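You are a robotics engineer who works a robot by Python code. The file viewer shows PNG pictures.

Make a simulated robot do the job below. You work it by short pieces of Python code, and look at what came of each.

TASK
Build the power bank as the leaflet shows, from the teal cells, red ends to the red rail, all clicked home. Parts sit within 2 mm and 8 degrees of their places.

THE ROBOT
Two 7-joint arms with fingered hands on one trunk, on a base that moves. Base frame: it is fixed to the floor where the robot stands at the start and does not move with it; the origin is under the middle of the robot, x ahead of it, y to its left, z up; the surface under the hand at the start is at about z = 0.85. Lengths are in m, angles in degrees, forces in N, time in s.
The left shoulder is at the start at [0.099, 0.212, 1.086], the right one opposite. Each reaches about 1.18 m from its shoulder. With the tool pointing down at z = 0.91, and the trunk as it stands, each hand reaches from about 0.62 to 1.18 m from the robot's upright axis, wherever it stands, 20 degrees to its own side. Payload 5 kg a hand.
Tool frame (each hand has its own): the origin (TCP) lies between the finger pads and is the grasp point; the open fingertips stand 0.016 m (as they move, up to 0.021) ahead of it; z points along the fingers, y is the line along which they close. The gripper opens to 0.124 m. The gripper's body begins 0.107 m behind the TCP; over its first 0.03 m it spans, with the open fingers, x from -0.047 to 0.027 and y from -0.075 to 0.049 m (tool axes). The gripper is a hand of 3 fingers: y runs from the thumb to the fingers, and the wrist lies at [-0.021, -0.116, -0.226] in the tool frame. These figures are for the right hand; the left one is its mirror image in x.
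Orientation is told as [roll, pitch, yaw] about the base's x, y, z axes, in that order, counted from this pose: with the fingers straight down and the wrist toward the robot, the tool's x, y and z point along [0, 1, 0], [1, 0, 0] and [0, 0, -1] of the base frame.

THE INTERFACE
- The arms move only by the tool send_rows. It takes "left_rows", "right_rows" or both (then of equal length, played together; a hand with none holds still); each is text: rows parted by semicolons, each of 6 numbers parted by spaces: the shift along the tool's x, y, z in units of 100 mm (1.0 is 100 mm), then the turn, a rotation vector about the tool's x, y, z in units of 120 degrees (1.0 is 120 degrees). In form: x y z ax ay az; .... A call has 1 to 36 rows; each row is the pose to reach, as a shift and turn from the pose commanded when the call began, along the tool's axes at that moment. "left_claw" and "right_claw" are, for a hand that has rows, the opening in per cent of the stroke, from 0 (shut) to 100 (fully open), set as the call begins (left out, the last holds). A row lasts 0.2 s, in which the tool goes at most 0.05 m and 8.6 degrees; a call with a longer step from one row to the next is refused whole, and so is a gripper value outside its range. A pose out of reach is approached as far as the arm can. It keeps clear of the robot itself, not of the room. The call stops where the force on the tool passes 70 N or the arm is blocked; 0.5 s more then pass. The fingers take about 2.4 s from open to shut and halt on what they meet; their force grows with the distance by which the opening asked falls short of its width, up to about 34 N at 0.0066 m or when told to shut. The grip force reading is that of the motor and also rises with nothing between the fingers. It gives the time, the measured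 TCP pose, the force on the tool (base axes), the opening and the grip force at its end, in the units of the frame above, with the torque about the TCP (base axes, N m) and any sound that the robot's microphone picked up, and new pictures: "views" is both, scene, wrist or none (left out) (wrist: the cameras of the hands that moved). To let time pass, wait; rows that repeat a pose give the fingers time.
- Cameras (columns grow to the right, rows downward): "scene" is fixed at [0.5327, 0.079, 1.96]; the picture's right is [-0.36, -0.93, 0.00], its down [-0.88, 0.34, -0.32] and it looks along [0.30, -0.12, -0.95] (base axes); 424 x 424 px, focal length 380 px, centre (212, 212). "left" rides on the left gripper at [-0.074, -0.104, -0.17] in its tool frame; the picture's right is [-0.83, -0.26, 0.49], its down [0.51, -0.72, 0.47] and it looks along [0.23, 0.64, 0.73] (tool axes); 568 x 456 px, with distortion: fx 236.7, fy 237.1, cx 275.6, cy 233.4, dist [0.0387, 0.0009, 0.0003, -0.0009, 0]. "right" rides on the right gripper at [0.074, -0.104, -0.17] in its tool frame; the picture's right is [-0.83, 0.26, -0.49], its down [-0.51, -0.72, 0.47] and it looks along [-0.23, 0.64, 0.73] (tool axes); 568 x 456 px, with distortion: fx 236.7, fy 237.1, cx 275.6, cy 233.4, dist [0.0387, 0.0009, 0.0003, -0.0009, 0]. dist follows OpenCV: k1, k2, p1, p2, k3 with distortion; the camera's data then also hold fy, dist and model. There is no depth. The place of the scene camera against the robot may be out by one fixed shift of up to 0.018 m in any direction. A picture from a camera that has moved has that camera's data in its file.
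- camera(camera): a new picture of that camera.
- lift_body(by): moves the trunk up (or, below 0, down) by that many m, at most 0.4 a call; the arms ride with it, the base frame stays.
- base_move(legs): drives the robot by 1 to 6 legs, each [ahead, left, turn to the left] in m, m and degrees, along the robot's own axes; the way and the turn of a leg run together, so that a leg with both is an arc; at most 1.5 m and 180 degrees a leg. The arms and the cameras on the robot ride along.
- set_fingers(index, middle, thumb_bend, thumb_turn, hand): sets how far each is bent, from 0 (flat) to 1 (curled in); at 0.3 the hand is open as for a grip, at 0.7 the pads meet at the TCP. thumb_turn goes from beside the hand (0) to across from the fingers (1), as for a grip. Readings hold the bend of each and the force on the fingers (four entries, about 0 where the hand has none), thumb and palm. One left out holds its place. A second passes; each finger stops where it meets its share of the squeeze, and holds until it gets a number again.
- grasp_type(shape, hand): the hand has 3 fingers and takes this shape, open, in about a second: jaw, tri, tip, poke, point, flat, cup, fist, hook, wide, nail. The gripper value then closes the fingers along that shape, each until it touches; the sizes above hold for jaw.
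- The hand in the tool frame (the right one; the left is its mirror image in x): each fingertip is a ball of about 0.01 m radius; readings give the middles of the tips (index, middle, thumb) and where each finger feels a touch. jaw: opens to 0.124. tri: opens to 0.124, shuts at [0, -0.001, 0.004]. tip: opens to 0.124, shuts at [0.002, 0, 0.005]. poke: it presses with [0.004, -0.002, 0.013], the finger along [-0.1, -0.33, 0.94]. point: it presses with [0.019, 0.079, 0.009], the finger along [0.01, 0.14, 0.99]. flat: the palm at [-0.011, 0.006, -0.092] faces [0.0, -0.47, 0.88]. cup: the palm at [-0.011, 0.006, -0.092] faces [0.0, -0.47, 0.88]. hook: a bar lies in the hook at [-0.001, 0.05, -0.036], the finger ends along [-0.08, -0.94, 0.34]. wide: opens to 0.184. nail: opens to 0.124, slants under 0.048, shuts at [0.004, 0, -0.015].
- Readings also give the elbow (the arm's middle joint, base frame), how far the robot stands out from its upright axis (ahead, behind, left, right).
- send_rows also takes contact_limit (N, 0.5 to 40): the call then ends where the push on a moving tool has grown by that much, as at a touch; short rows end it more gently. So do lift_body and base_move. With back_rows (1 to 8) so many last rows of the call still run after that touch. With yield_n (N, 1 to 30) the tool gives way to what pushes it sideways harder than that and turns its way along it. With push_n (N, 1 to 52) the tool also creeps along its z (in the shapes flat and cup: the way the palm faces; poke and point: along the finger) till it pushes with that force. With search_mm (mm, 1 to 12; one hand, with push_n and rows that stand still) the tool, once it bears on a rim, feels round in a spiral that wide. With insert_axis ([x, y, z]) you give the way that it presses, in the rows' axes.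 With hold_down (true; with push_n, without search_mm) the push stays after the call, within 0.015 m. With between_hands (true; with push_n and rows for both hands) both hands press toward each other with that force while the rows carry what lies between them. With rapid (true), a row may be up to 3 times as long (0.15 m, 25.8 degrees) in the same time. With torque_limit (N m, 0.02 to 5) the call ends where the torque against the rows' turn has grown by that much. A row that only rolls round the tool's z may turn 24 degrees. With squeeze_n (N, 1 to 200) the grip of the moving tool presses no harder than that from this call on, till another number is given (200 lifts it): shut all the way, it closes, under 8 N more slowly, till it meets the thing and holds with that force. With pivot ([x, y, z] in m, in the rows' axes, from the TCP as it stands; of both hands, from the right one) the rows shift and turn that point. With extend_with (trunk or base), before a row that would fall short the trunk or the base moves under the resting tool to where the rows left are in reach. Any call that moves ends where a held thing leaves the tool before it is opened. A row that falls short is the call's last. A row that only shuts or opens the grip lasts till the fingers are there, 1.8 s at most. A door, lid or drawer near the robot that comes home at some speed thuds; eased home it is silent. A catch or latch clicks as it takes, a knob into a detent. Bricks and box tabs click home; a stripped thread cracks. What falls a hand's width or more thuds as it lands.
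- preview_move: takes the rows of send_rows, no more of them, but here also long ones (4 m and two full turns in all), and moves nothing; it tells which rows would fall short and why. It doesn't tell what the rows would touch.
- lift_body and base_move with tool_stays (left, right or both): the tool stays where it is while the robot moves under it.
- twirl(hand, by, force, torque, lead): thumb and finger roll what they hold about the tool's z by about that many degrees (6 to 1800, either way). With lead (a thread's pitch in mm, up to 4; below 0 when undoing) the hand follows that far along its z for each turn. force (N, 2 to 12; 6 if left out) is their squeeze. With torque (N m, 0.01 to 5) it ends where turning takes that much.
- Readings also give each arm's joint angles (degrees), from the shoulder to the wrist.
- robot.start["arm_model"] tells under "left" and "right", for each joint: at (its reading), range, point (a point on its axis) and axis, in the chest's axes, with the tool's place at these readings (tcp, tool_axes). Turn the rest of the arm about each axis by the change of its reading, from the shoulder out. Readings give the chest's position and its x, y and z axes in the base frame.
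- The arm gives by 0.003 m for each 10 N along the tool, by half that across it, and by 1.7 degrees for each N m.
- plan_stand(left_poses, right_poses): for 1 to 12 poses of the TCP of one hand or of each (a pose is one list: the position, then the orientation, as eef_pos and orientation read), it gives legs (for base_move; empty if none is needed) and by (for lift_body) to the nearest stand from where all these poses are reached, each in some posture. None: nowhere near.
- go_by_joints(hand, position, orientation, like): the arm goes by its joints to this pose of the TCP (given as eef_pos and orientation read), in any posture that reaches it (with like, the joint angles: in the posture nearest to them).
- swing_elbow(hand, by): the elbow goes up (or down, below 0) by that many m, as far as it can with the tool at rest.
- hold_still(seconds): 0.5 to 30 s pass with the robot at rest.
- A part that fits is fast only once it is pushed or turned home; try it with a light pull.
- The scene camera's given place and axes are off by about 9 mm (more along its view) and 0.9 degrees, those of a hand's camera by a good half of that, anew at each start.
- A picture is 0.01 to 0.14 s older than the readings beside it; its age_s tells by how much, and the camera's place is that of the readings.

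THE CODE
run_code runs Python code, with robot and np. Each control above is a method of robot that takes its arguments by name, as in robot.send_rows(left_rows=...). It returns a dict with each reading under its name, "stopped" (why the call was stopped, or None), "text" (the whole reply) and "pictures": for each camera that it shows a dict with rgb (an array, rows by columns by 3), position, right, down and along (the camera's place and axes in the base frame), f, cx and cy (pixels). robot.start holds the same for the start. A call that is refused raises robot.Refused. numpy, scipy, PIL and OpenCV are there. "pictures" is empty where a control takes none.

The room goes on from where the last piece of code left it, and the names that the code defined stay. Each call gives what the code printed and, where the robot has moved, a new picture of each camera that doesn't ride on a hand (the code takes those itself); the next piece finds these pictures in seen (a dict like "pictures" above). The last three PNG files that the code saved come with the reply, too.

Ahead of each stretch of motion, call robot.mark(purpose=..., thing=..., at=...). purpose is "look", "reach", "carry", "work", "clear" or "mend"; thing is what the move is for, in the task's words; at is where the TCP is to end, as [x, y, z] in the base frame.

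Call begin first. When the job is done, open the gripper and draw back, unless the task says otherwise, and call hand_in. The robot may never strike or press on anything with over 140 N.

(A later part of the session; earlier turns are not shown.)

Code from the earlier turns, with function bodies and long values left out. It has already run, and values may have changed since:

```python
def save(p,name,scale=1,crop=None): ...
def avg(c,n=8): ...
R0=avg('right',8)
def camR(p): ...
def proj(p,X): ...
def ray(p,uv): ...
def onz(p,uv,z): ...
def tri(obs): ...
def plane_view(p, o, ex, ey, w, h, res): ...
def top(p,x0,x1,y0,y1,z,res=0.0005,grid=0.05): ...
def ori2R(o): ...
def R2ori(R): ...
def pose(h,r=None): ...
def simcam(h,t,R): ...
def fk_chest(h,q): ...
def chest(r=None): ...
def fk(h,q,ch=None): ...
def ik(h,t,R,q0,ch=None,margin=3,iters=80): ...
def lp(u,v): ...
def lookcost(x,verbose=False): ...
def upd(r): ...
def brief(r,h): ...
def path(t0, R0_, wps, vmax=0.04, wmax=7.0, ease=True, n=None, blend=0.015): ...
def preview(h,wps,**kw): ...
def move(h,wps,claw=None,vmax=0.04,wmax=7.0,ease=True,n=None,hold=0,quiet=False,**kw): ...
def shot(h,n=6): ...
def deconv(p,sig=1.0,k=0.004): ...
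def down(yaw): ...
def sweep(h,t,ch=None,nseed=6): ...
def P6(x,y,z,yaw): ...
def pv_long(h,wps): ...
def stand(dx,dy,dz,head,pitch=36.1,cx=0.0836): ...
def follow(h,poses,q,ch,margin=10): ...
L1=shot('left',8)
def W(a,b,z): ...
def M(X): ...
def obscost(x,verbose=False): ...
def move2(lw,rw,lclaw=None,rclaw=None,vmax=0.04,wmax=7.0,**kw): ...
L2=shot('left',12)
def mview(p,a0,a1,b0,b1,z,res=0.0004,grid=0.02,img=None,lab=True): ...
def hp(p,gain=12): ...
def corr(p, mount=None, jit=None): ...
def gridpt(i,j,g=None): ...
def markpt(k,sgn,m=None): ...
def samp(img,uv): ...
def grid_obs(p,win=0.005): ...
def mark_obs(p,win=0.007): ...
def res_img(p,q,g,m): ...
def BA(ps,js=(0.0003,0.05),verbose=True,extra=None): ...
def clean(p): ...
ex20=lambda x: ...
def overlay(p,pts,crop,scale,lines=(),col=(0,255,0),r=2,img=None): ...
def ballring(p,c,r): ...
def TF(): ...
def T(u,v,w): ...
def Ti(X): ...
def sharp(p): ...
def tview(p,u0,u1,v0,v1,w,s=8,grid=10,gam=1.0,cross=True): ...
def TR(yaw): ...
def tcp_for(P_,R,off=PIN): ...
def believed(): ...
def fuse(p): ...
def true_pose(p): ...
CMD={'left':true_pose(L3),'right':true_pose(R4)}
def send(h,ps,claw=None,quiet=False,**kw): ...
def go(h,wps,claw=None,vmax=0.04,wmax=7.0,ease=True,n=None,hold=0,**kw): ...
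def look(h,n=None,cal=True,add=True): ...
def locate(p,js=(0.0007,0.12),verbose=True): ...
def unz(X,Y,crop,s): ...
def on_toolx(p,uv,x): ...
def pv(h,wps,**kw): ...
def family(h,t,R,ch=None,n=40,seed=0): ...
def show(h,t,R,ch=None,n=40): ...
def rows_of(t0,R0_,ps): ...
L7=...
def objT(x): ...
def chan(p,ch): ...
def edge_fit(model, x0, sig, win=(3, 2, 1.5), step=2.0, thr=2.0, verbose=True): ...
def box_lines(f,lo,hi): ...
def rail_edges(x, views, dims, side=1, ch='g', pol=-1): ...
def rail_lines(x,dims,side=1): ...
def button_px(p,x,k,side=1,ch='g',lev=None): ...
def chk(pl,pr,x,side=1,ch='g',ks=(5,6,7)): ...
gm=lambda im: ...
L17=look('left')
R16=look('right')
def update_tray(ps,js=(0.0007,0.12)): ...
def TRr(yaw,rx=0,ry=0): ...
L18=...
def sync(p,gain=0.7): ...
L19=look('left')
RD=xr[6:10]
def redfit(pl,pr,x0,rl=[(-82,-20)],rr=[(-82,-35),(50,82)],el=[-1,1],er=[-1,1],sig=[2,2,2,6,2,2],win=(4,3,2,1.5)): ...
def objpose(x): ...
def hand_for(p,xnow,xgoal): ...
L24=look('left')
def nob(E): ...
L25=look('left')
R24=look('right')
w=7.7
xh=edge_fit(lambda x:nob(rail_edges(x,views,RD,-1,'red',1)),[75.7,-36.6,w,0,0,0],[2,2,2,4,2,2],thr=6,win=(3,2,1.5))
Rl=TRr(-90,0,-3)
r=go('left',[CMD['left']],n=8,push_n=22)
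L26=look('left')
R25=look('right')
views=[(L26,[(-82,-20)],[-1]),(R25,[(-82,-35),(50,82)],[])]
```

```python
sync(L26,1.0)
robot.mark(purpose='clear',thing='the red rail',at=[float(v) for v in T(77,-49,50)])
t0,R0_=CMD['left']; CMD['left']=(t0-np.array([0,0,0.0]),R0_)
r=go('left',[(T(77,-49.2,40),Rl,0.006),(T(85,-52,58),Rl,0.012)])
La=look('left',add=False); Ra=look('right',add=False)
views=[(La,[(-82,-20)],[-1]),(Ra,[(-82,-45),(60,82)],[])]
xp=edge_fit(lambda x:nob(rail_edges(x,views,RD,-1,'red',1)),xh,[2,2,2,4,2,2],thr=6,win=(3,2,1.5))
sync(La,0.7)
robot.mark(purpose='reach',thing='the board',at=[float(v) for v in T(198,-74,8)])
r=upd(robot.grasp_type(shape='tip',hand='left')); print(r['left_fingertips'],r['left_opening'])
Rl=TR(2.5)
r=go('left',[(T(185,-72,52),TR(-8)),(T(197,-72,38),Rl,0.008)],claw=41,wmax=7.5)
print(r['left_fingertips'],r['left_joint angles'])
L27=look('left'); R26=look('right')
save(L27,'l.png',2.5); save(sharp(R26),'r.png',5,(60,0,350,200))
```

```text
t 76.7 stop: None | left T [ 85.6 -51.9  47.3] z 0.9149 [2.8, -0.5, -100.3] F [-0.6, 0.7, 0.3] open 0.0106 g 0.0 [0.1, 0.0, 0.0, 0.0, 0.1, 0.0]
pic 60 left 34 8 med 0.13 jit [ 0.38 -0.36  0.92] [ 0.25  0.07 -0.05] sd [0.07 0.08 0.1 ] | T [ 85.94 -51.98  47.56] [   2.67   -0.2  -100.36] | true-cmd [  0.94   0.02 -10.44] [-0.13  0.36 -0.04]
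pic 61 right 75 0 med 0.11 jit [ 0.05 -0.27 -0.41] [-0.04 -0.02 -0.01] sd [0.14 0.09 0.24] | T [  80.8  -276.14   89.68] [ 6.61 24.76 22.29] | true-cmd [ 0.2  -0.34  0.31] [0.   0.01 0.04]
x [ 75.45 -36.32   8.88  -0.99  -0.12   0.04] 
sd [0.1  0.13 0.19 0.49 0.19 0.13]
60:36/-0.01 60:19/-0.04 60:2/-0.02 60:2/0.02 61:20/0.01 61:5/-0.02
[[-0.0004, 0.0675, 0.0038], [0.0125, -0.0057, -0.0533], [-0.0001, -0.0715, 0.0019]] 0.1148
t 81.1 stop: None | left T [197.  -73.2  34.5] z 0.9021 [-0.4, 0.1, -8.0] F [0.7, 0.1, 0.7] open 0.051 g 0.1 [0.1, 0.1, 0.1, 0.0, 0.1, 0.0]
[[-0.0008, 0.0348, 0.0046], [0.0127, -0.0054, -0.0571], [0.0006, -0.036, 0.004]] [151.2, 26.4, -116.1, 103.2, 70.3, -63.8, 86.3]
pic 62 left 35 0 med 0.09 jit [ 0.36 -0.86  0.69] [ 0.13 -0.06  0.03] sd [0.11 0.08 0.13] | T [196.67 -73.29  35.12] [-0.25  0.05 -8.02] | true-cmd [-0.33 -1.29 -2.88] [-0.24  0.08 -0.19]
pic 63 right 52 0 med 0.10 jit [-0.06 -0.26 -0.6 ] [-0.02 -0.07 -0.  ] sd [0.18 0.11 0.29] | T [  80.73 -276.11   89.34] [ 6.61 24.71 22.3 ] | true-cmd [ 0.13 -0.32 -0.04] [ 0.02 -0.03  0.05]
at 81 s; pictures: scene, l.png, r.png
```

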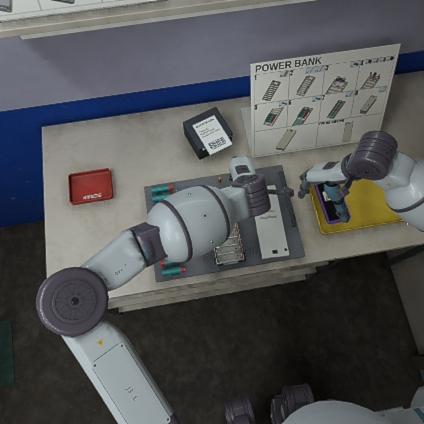

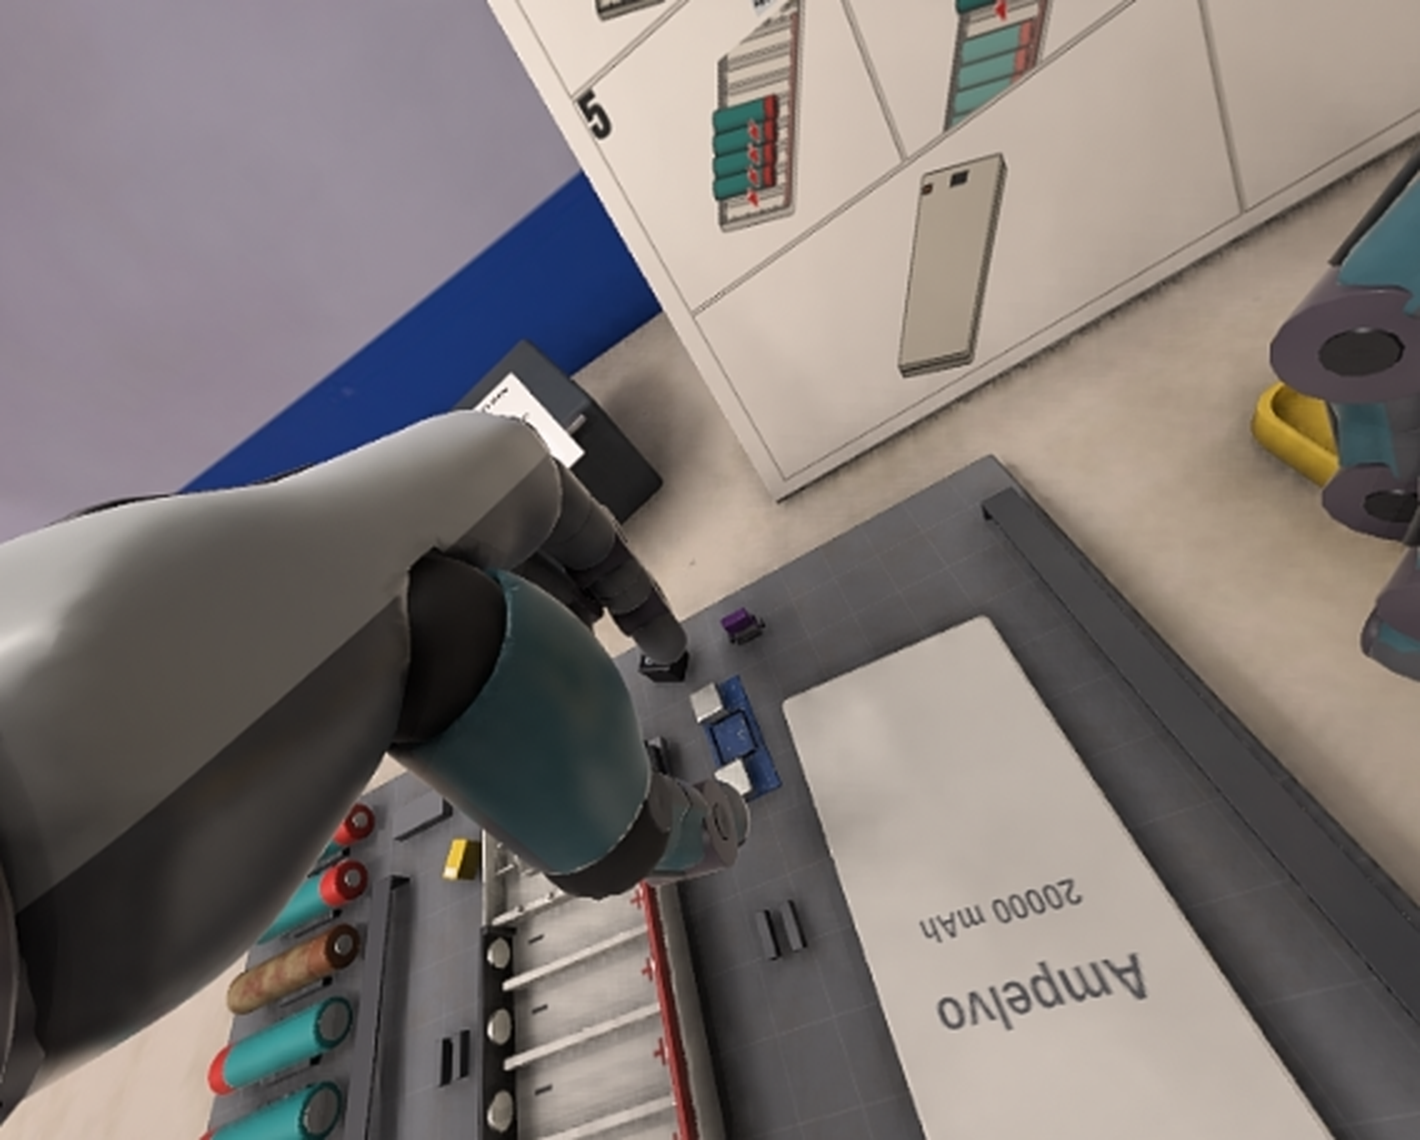

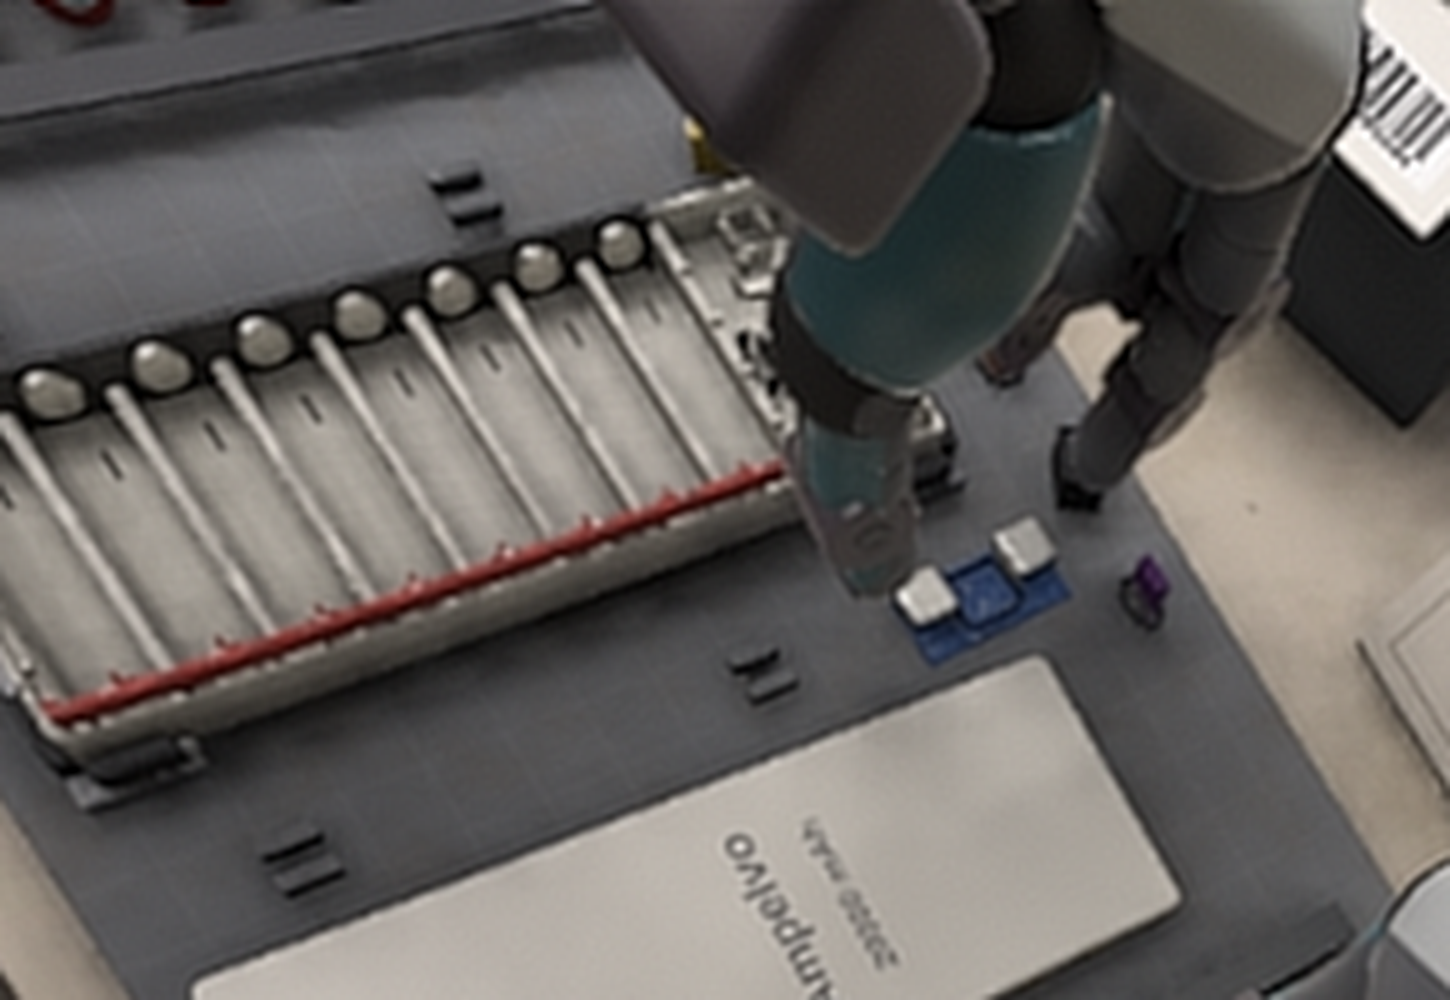

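```python
def face_edges(f,lo,hi,p,ch,pol,mode='sil',shr=0.8,skip=()):
    # silhouette edges, or top-face edges, of a box; returns edges with a direction that points inside
    lo=np.array(lo,float); hi=np.array(hi,float); cam=corr(p)['position']; c=f((lo+hi)/2); E=[]
    def vis(ax,s):
        q=(lo+hi)/2; q[ax]=hi[ax] if s>0 else lo[ax]; n=f(q)-c; return n@(cam-f(q))>0
    for ax in range(3):
        b,d=[k for k in range(3) if k!=ax]
        for sb in (-1,1):
            for sd in (-1,1):
                A=lo.copy();B=hi.copy(); A[ax]+=shr; B[ax]-=shr
                A[b]=B[b]=hi[b] if sb>0 else lo[b]; A[d]=B[d]=hi[d] if sd>0 else lo[d]
                nm='xyz'[b]+('+' if sb>0 else '-')+'xyz'[d]+('+' if sd>0 else '-')
                if nm in skip or hi[ax]-lo[ax]<2*shr+.5: continue
                if mode=='sil' and vis(b,sb)!=vis(d,sd): E.append((p,f(A),f(B),(c-f((A+B)/2))*0.1,pol,ch))
                if mode=='top' and d==2 and sd>0:
                    q=(lo+hi)/2; q[2]=hi[2]; E.append((p,f(A),f(B),(f(q)-f((A+B)/2))*0.1,pol,ch))
    return E
# board frame: x toward the ports, y along its length, z=0 under the PCB ; dims: W,L,t,usb half-pitch,usb w,usb depth,usb top, usb front
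def board_boxes(d):
    Wd,L,t,hp_,uw,ud,ut,uf=d
    return [((-Wd/2,-L/2,0),(Wd/2,L/2,t)),((uf-ud,hp_-uw/2,t),(uf,hp_+uw/2,ut)),((uf-ud,-hp_-uw/2,t),(uf,-hp_+uw/2,ut))]
def board_edges(x,d,views):
    f=objT(x); B=board_boxes(d); E=[]
    for p,usb,skip in views:
        E+=face_edges(f,*B[0],p,'blue',1,'sil',skip=skip)
        for k in usb: E+=face_edges(f,*B[k],p,'g',1,'top',shr=1.5)
    return E
def board_lines(x,d): return sum([box_lines(objT(x),*b) for b in board_boxes(d)],[])
sk=('x+z+','x+z-','y-z+','y-z-','y+z+','y+z-')
views=[(L27,[2],('x+z+','x+z-','y-z+','y-z-')),(R16,[1,2],sk),(L18,[1,2],('y-z+','y-z-','x-z+','x-z-')),(L2,[1,2],('y-z+','y-z-','x-z+','x-z-'))]
xb=edge_fit(lambda x:board_edges(x[:6],x[6:],views),[198.2,-76,-8,0,0,92.5,22,50,1.6,17.8,13.5,12.5,7,11],[2,2,.3,.2,.2,2,.7,.7,.2,1,1,1,1,1],thr=5)
BD=xb[6:]
save(np.hstack([overlay(corr(L27),[],(250,235,325,325),9,board_lines(xb,BD)),overlay(corr(R16),[],(230,85,305,175),9,board_lines(xb,BD),img=sharp(R16))]),'l.png')
save(overlay(corr(L27),[],(240,230,325,330),12,img=gm(L27['f32'])),'l2.png')
```

```text
x [198.53 -75.85  -8.12   0.     0.11  92.96  21.6   50.1    1.6   17.58  13.15  12.63   7.41  10.59] 
sd [0.1  0.07 0.2  0.16 0.19 0.15 0.22 0.32 0.2  0.07 0.12 0.1  0.22 0.1 ]
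62:6/0.27 62:23/-0.03 62:4/0.08 62:4/0.20 62:4/0.13 62:4/0.17 41:15/0.07 41:4/-0.20 41:4/-0.38 41:3/-0.17 41:3/-0.23 41:3/-0.10 41:3/-0.44 41:3/-0.12 41:3/-0.08 42:8/0.11 42:9/0.22 42:4/-0.08 42:4/-0.01 42:4/-0.08 42:4/0.01 42:4/0.18 42:4/0.09 42:4/0.02 42:4/0.17 6:5/-0.46 6:11/-0.20 6:3/0.01 6:3/0.12 6:3/0.12 6:3/-0.15 6:3/0.09 6:3/0.10 6:3/0.01 6:3/-0.04
at 81 s; pictures: l.png, l2.png
```

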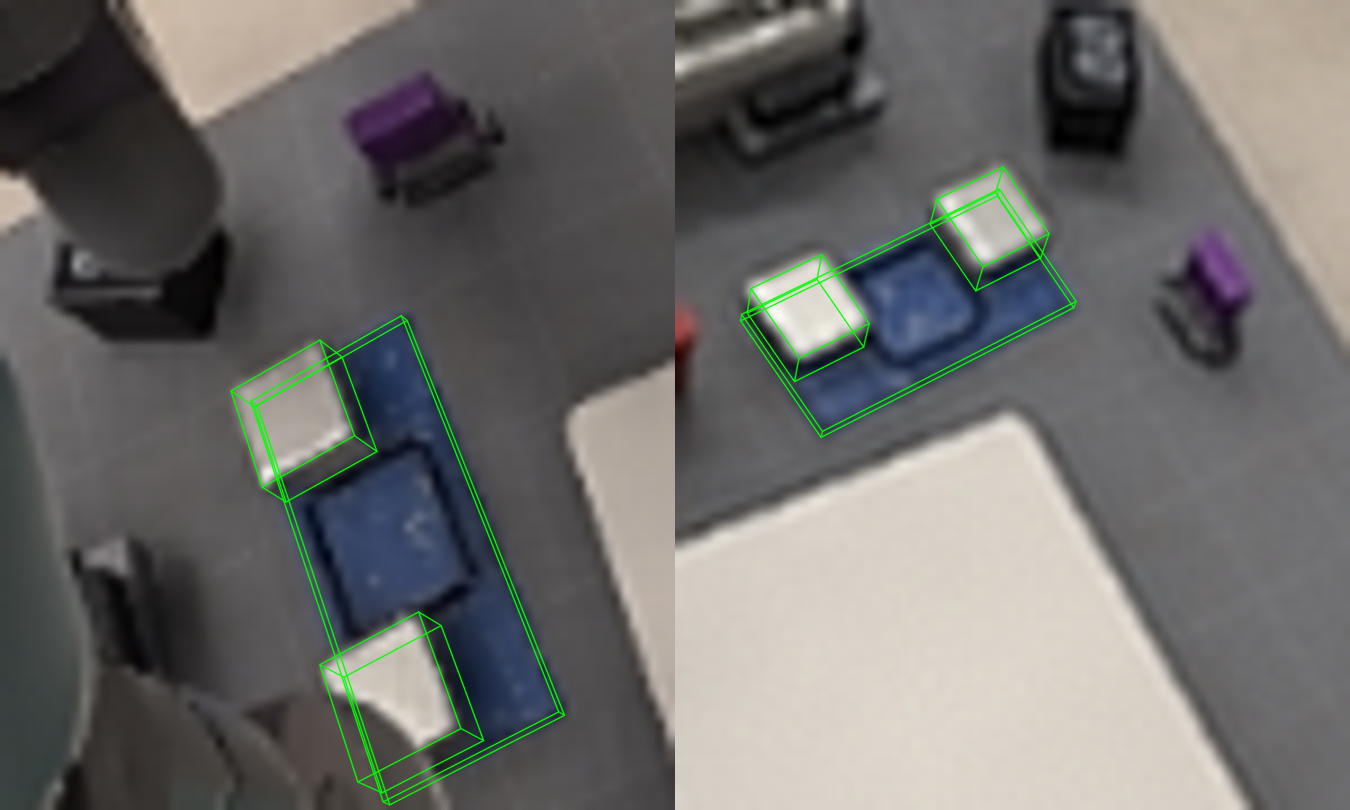

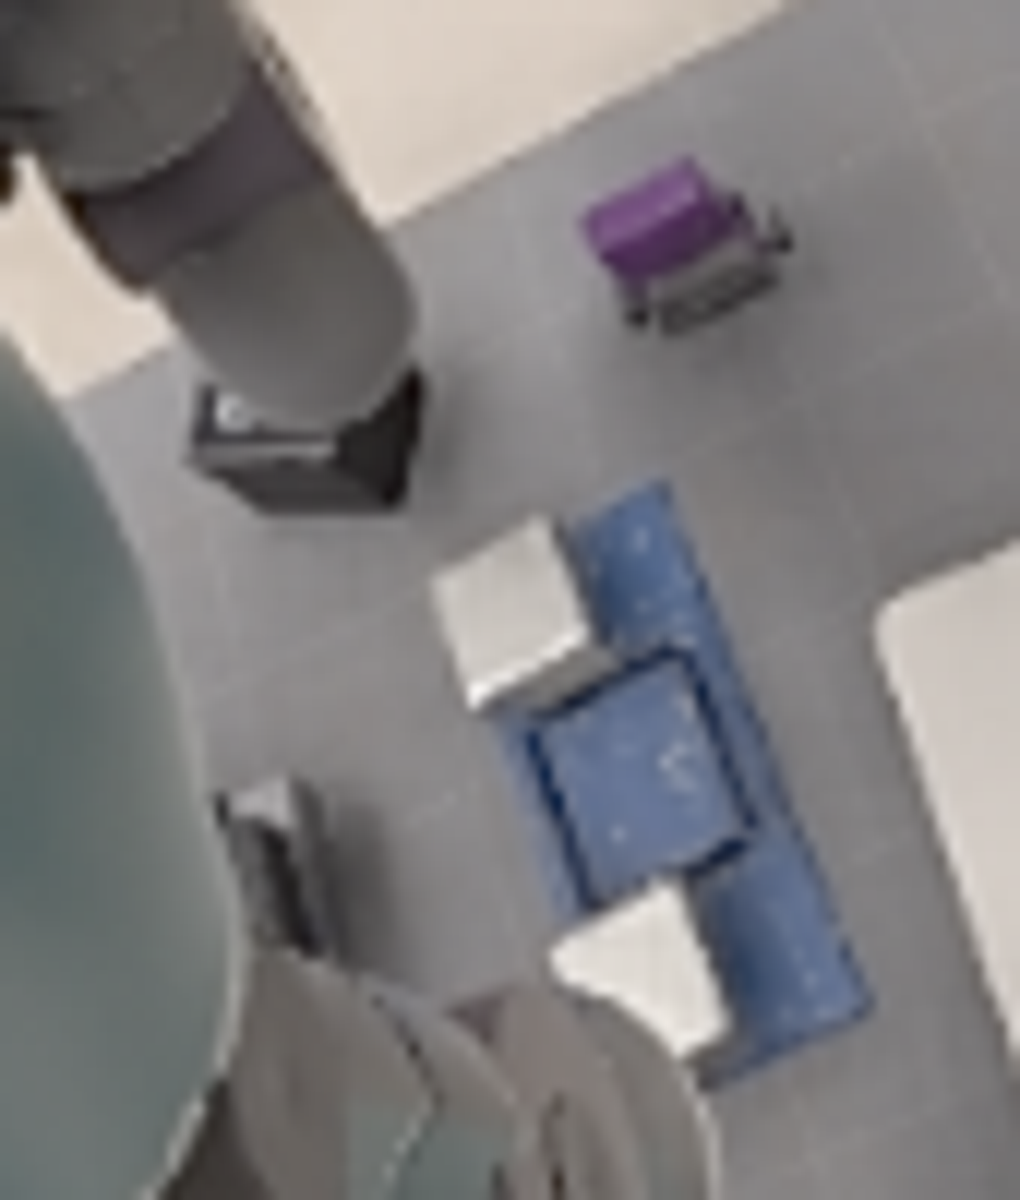

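```python
FOFF=np.array([0.7,1.5,0.7])
sync(L27,1.0); Rl=TR(4.0)
r=go('left',[(T(197.55,-74.5,28),Rl,0.005),(T(197.55,-74.5,12),Rl,0.004),(T(197.55,-74.5,5),Rl,0.001)],ease=False,contact_limit=2)
L28=look('left'); R27=look('right'); print(r['left_fingertips'])
save(overlay(corr(L28),[],(230,220,330,350),9,img=gm(L28['f32'])),'l.png'); save(overlay(corr(R27),[],(215,70,315,160),10,img=gm(sharp(R27))),'r.png')
```

```text
t 83.5 stop: stopped in row 10 (left hand): the force on the tool changed by as much as was asked; the commanded pose now lies on the row's line, as far along as the tool got | left T [198.  -73.3   8.2] z 0.8758 [-0.1, 0.1, -6.3] F [0.7, -0.3, -0.3] open 0.051 g 0.1 [0.0, 0.0, 0.1, 0.0, 0.0, 0.0]
   > stopped in row 10 (left hand): the force on the tool changed by as much as was asked; the commanded pose now lies on the row's line, as far along as the tool got
pic 64 left 26 0 med 0.06 jit [ 0.2  -1.06  0.88] [ 0.15 -0.04  0.03] sd [0.09 0.06 0.11] | T [198.62 -73.62   9.36] [ 0.04  0.01 -6.27] | true-cmd [ 0.62 -0.34  1.17] [ 0.13 -0.11  0.03]
pic 65 right 52 0 med 0.08 jit [ 0.   -0.27 -0.37] [-0.04 -0.03 -0.  ] sd [0.18 0.1  0.27] | T [  80.74 -276.15   89.52] [ 6.62 24.75 22.3 ] | true-cmd [ 0.15 -0.36  0.14] [0.01 0.01 0.05]
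[[-0.0008, 0.0348, 0.0046], [0.0127, -0.0054, -0.0571], [0.0006, -0.036, 0.004]]
at 84 s; pictures: scene, l.png, r.png
```

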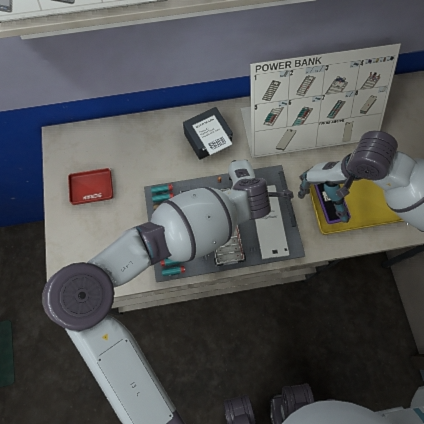

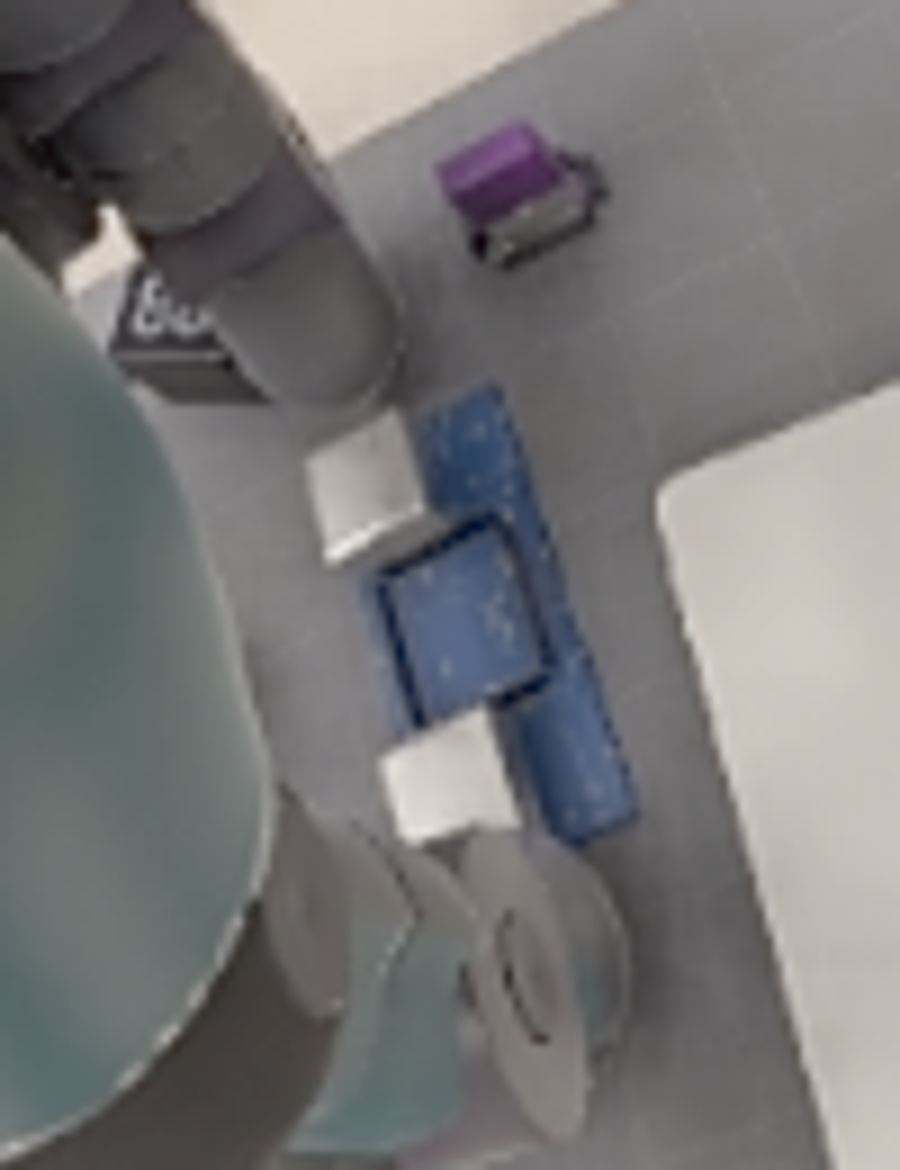

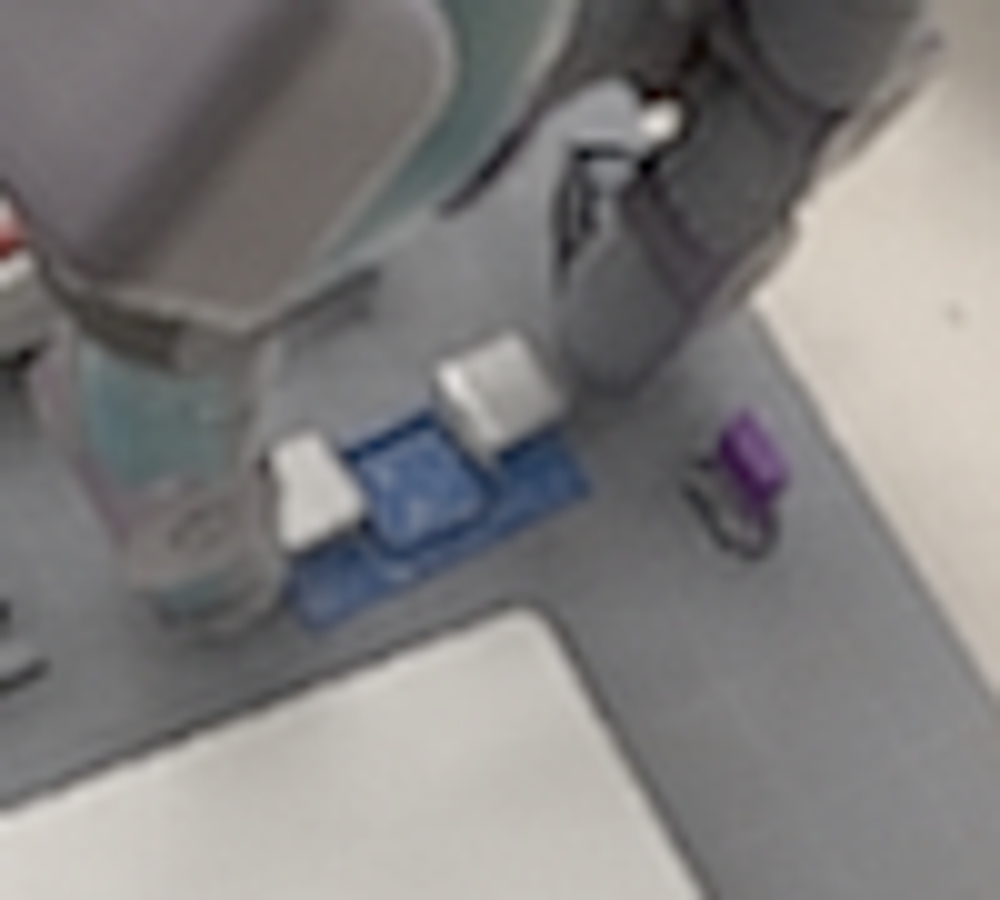

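```python
sync(L28,1.0)
r=go('left',[(T(197.9,-73.9,9.0),Rl)],n=4,claw=0,squeeze_n=7,ease=False)
print(r['left_fingertips'])
La=look('left',add=False)
robot.mark(purpose='carry',thing='the board',at=[float(v) for v in T(194,0,29)])
r=go('left',[(T(197.9,-73.9,20),Rl)],vmax=0.004)
print(r['left_fingertips'])
L29=look('left'); R28=look('right')
save(np.hstack([overlay(corr(p),[],(230,220,330,350),7,img=gm(p['f32'])) for p in (La,L29)]),'l.png'); save(overlay(corr(R28),[],(215,70,315,160),10,img=gm(sharp(R28))),'r.png')
```

```text
t 85.0 stop: None | left T [197.4 -72.9   9.5] z 0.8771 [-0.1, 0.1, -6.3] F [0.8, 0.1, 2.3] open 0.0425 g 5.1 [4.5, 0.0, 0.1, 0.1, 4.4, 0.0]
   > left_touch: [[0.0001, 0.0233, 0.0097], -, [-0.0014, -0.0248, 0.0089]]
[[-0.0011, 0.0299, 0.0048], [0.0122, -0.0044, -0.065], [0.0005, -0.032, 0.0041]]
pic 66 left 29 0 med 0.07 jit [-0.37  0.09  0.4 ] [ 0.11 -0.02  0.12] sd [0.08 0.06 0.11] | T [197.49 -73.18   9.46] [ 0.03  0.04 -6.23] | true-cmd [-0.41  0.72  0.46] [0.03 0.04 0.1 ]
t 86.2 stop: None | left T [196.8 -73.6  18.8] z 0.8864 [-0.1, 0.1, -6.3] F [0.1, 0.2, -0.3] open 0.033 g 7.2 [3.9, 0.0, 0.0, 0.0, 4.8, 0.0]
   > left_touch: [[-0.0012, 0.0185, 0.0097], -, [0.0082, -0.0288, 0.0164]]
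[[-0.0021, 0.0258, 0.005], [0.0129, -0.0031, -0.0687], [0.0, -0.027, 0.0038]]
pic 67 left 30 0 med 0.07 jit [0.81 0.1  1.1 ] [ 0.13 -0.1  -0.02] sd [0.1  0.07 0.12] | T [198.08 -74.34  19.49] [ 0.    0.04 -6.32] | true-cmd [ 0.18 -0.44 -0.51] [0.01 0.04 0.01]
pic 68 right 56 0 med 0.10 jit [-0.01 -0.33 -0.49] [-0.03 -0.05  0.01] sd [0.18 0.1  0.26] | T [  80.65 -276.23   89.5 ] [ 6.62 24.73 22.3 ] | true-cmd [ 0.05 -0.44  0.13] [ 0.02 -0.02  0.06]
at 86 s; pictures: scene, l.png, r.png
```

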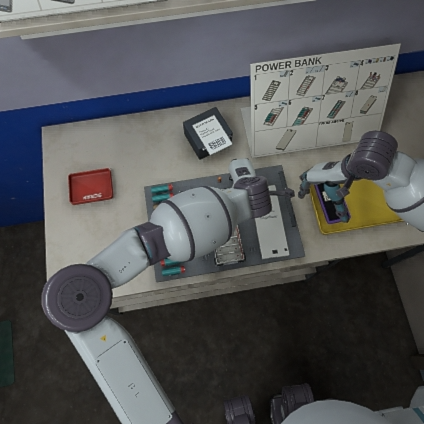

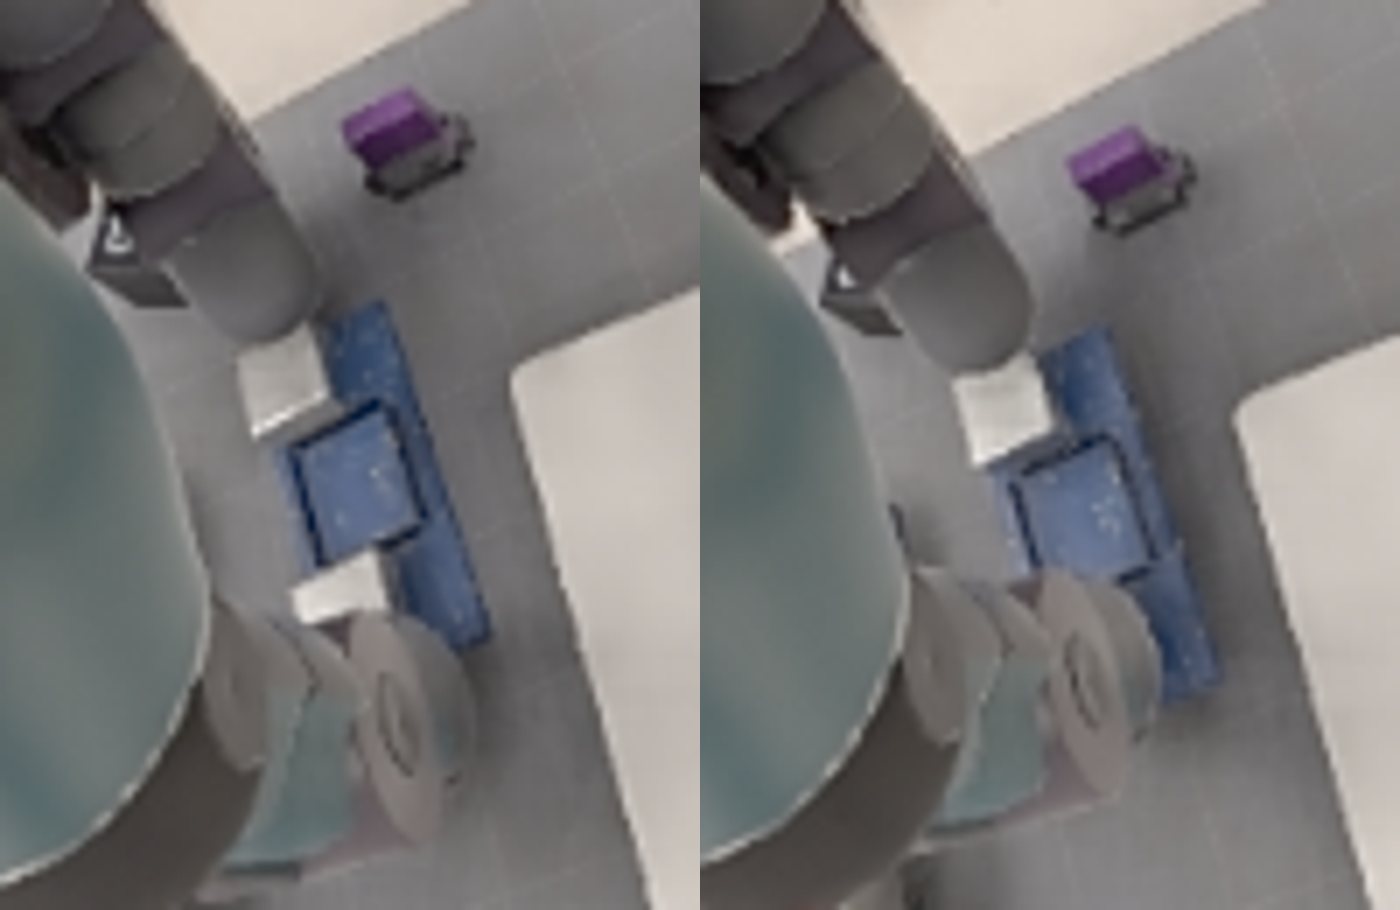

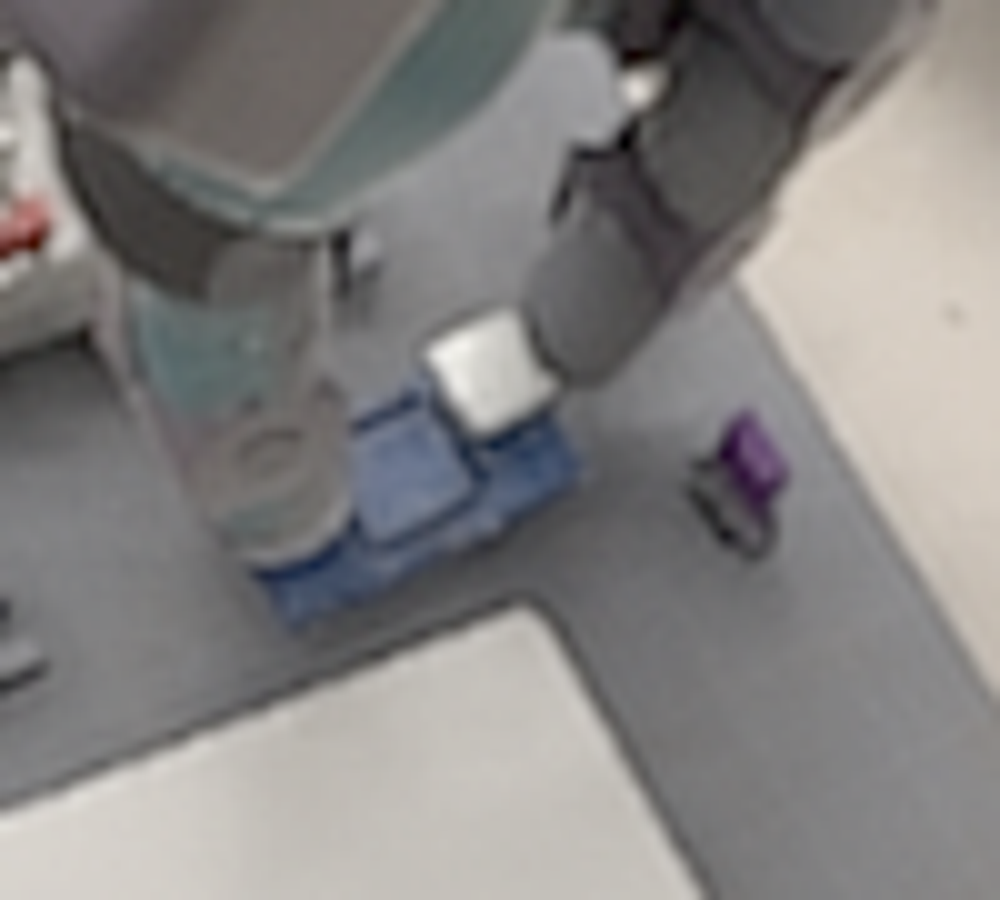

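```python
views=[(L29,[2],('x+z+','x+z-','y-z+','y-z-','y+z+','y+z-')),(R28,[2],('x+z+','x+z-','y-z+','y-z-'))]
xb1=edge_fit(lambda x:board_edges(x,BD,views),[193.5,-76,-2.5,-8,0,92],[3,3,3,8,8,5],thr=5,win=(4,3,2,1.5))
save(np.hstack([overlay(corr(L29),[],(255,250,325,330),10,board_lines(xb1,BD)),overlay(corr(R28),[],(225,85,295,165),10,board_lines(xb1,BD),img=sharp(R28))]),'l.png')
```

```text
x [194.13 -76.68  -1.67  -3.1   -2.7   92.45] 
sd [0.5  0.37 0.87 0.97 1.39 0.43]
67:25/-0.07 67:5/0.41 67:5/0.49 67:5/0.15 67:5/0.05 68:3/-0.16 68:16/-0.17 68:4/-0.01 68:4/-0.23 68:3/-0.03 68:3/-0.38
at 86 s; pictures: l.png
```

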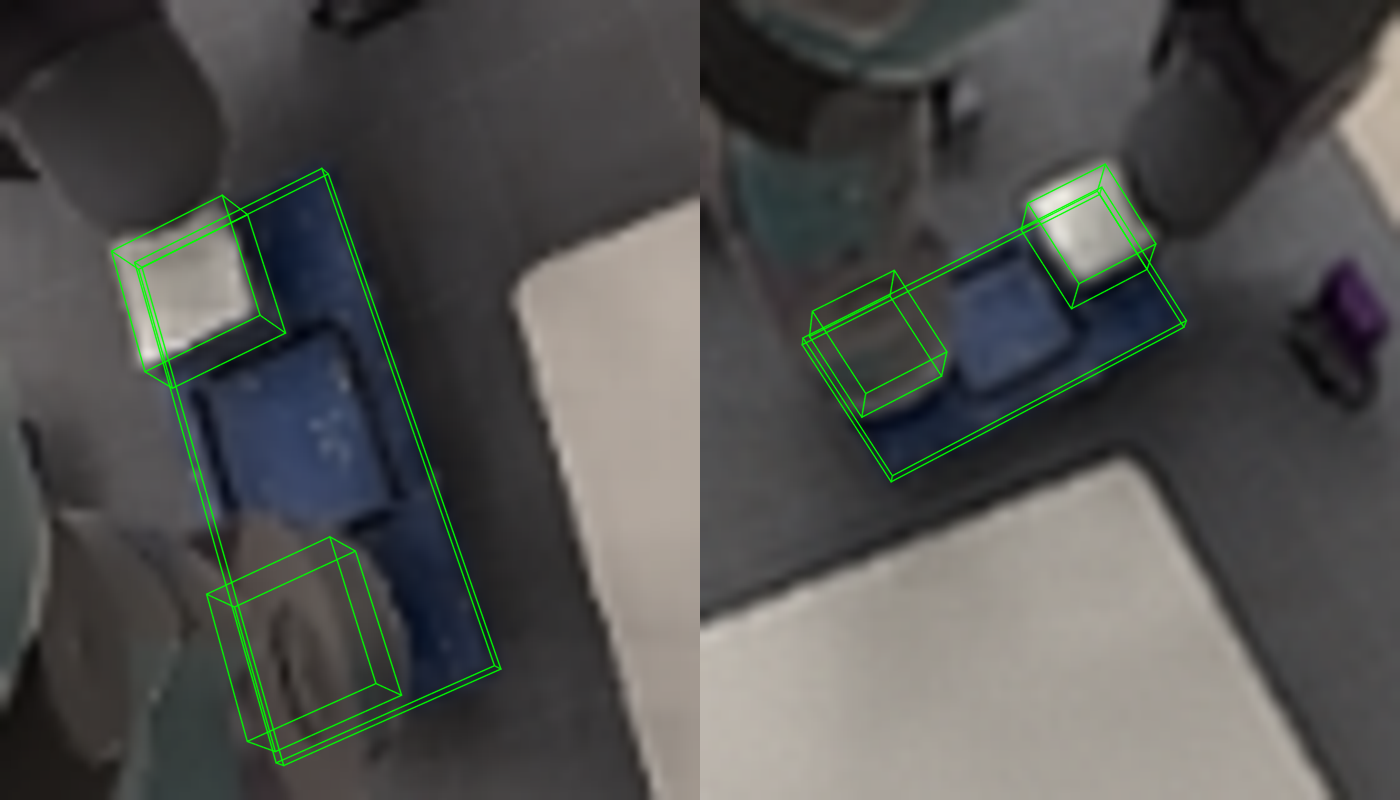

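```python
sync(L29,0.7)
tg=hand_for(L29,xb1,[191.5,-0.15,20,-3.1,-2.7,0])
t0,R0_=CMD['left']
r=go('left',[(t0+[0,0,0.012],R0_,0.006),(t0+[0,0,0.026],TR(-8),0.008),(tg[0]+[0,0,0.004],tg[1]),tg+(0.004,)],wmax=6,vmax=0.02,hold=1)
print(r['left_fingertips'])
L30=look('left'); R29=look('right')
xg=[191.5,-0.15,20,-5,-2.7,0]
save(np.hstack([overlay(corr(L30),[],(240,240,340,340),8,board_lines(xg,BD),img=gm(L30['f32'])),overlay(corr(R29),[],(170,10,270,110),8,board_lines(xg,BD),img=gm(sharp(R29)))]),'l.png')
save(L30,'l2.png',2.5)
```

```text
t 89.2 stop: stopped in row 13 (left hand): the held thing left the tool; the commanded pose is now the measured one | left T [194.9 -39.5  45.5] z 0.9131 [0.3, 0.0, -58.8] F [0.4, 0.7, -0.4] open 0.0206 g 0.1 [0.1, 0.0, 0.0, 0.0, 0.1, 0.0]
   > stopped in row 13 (left hand): the held thing left the tool; the commanded pose is now the measured one
[[-0.0015, 0.0201, 0.0051], [0.0133, -0.0029, -0.0569], [0.0001, -0.0182, 0.0026]]
pic 69 left 54 6 med 0.18 jit [0.47 0.26 0.67] [0.17 0.06 0.08] sd [0.07 0.07 0.08] | T [195.61 -38.7   45.76] [  0.39   0.08 -58.66] | true-cmd [0.72 0.79 0.27] [ 0.11 -0.03  0.14]
pic 70 right 70 0 med 0.09 jit [-0.08 -0.01  0.09] [-0.03  0.02 -0.01] sd [0.16 0.1  0.26] | T [  80.76 -276.14   89.53] [ 6.64 24.8  22.3 ] | true-cmd [ 0.17 -0.35  0.16] [0.01 0.06 0.04]
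at 90 s; pictures: scene, l.png, l2.png
```

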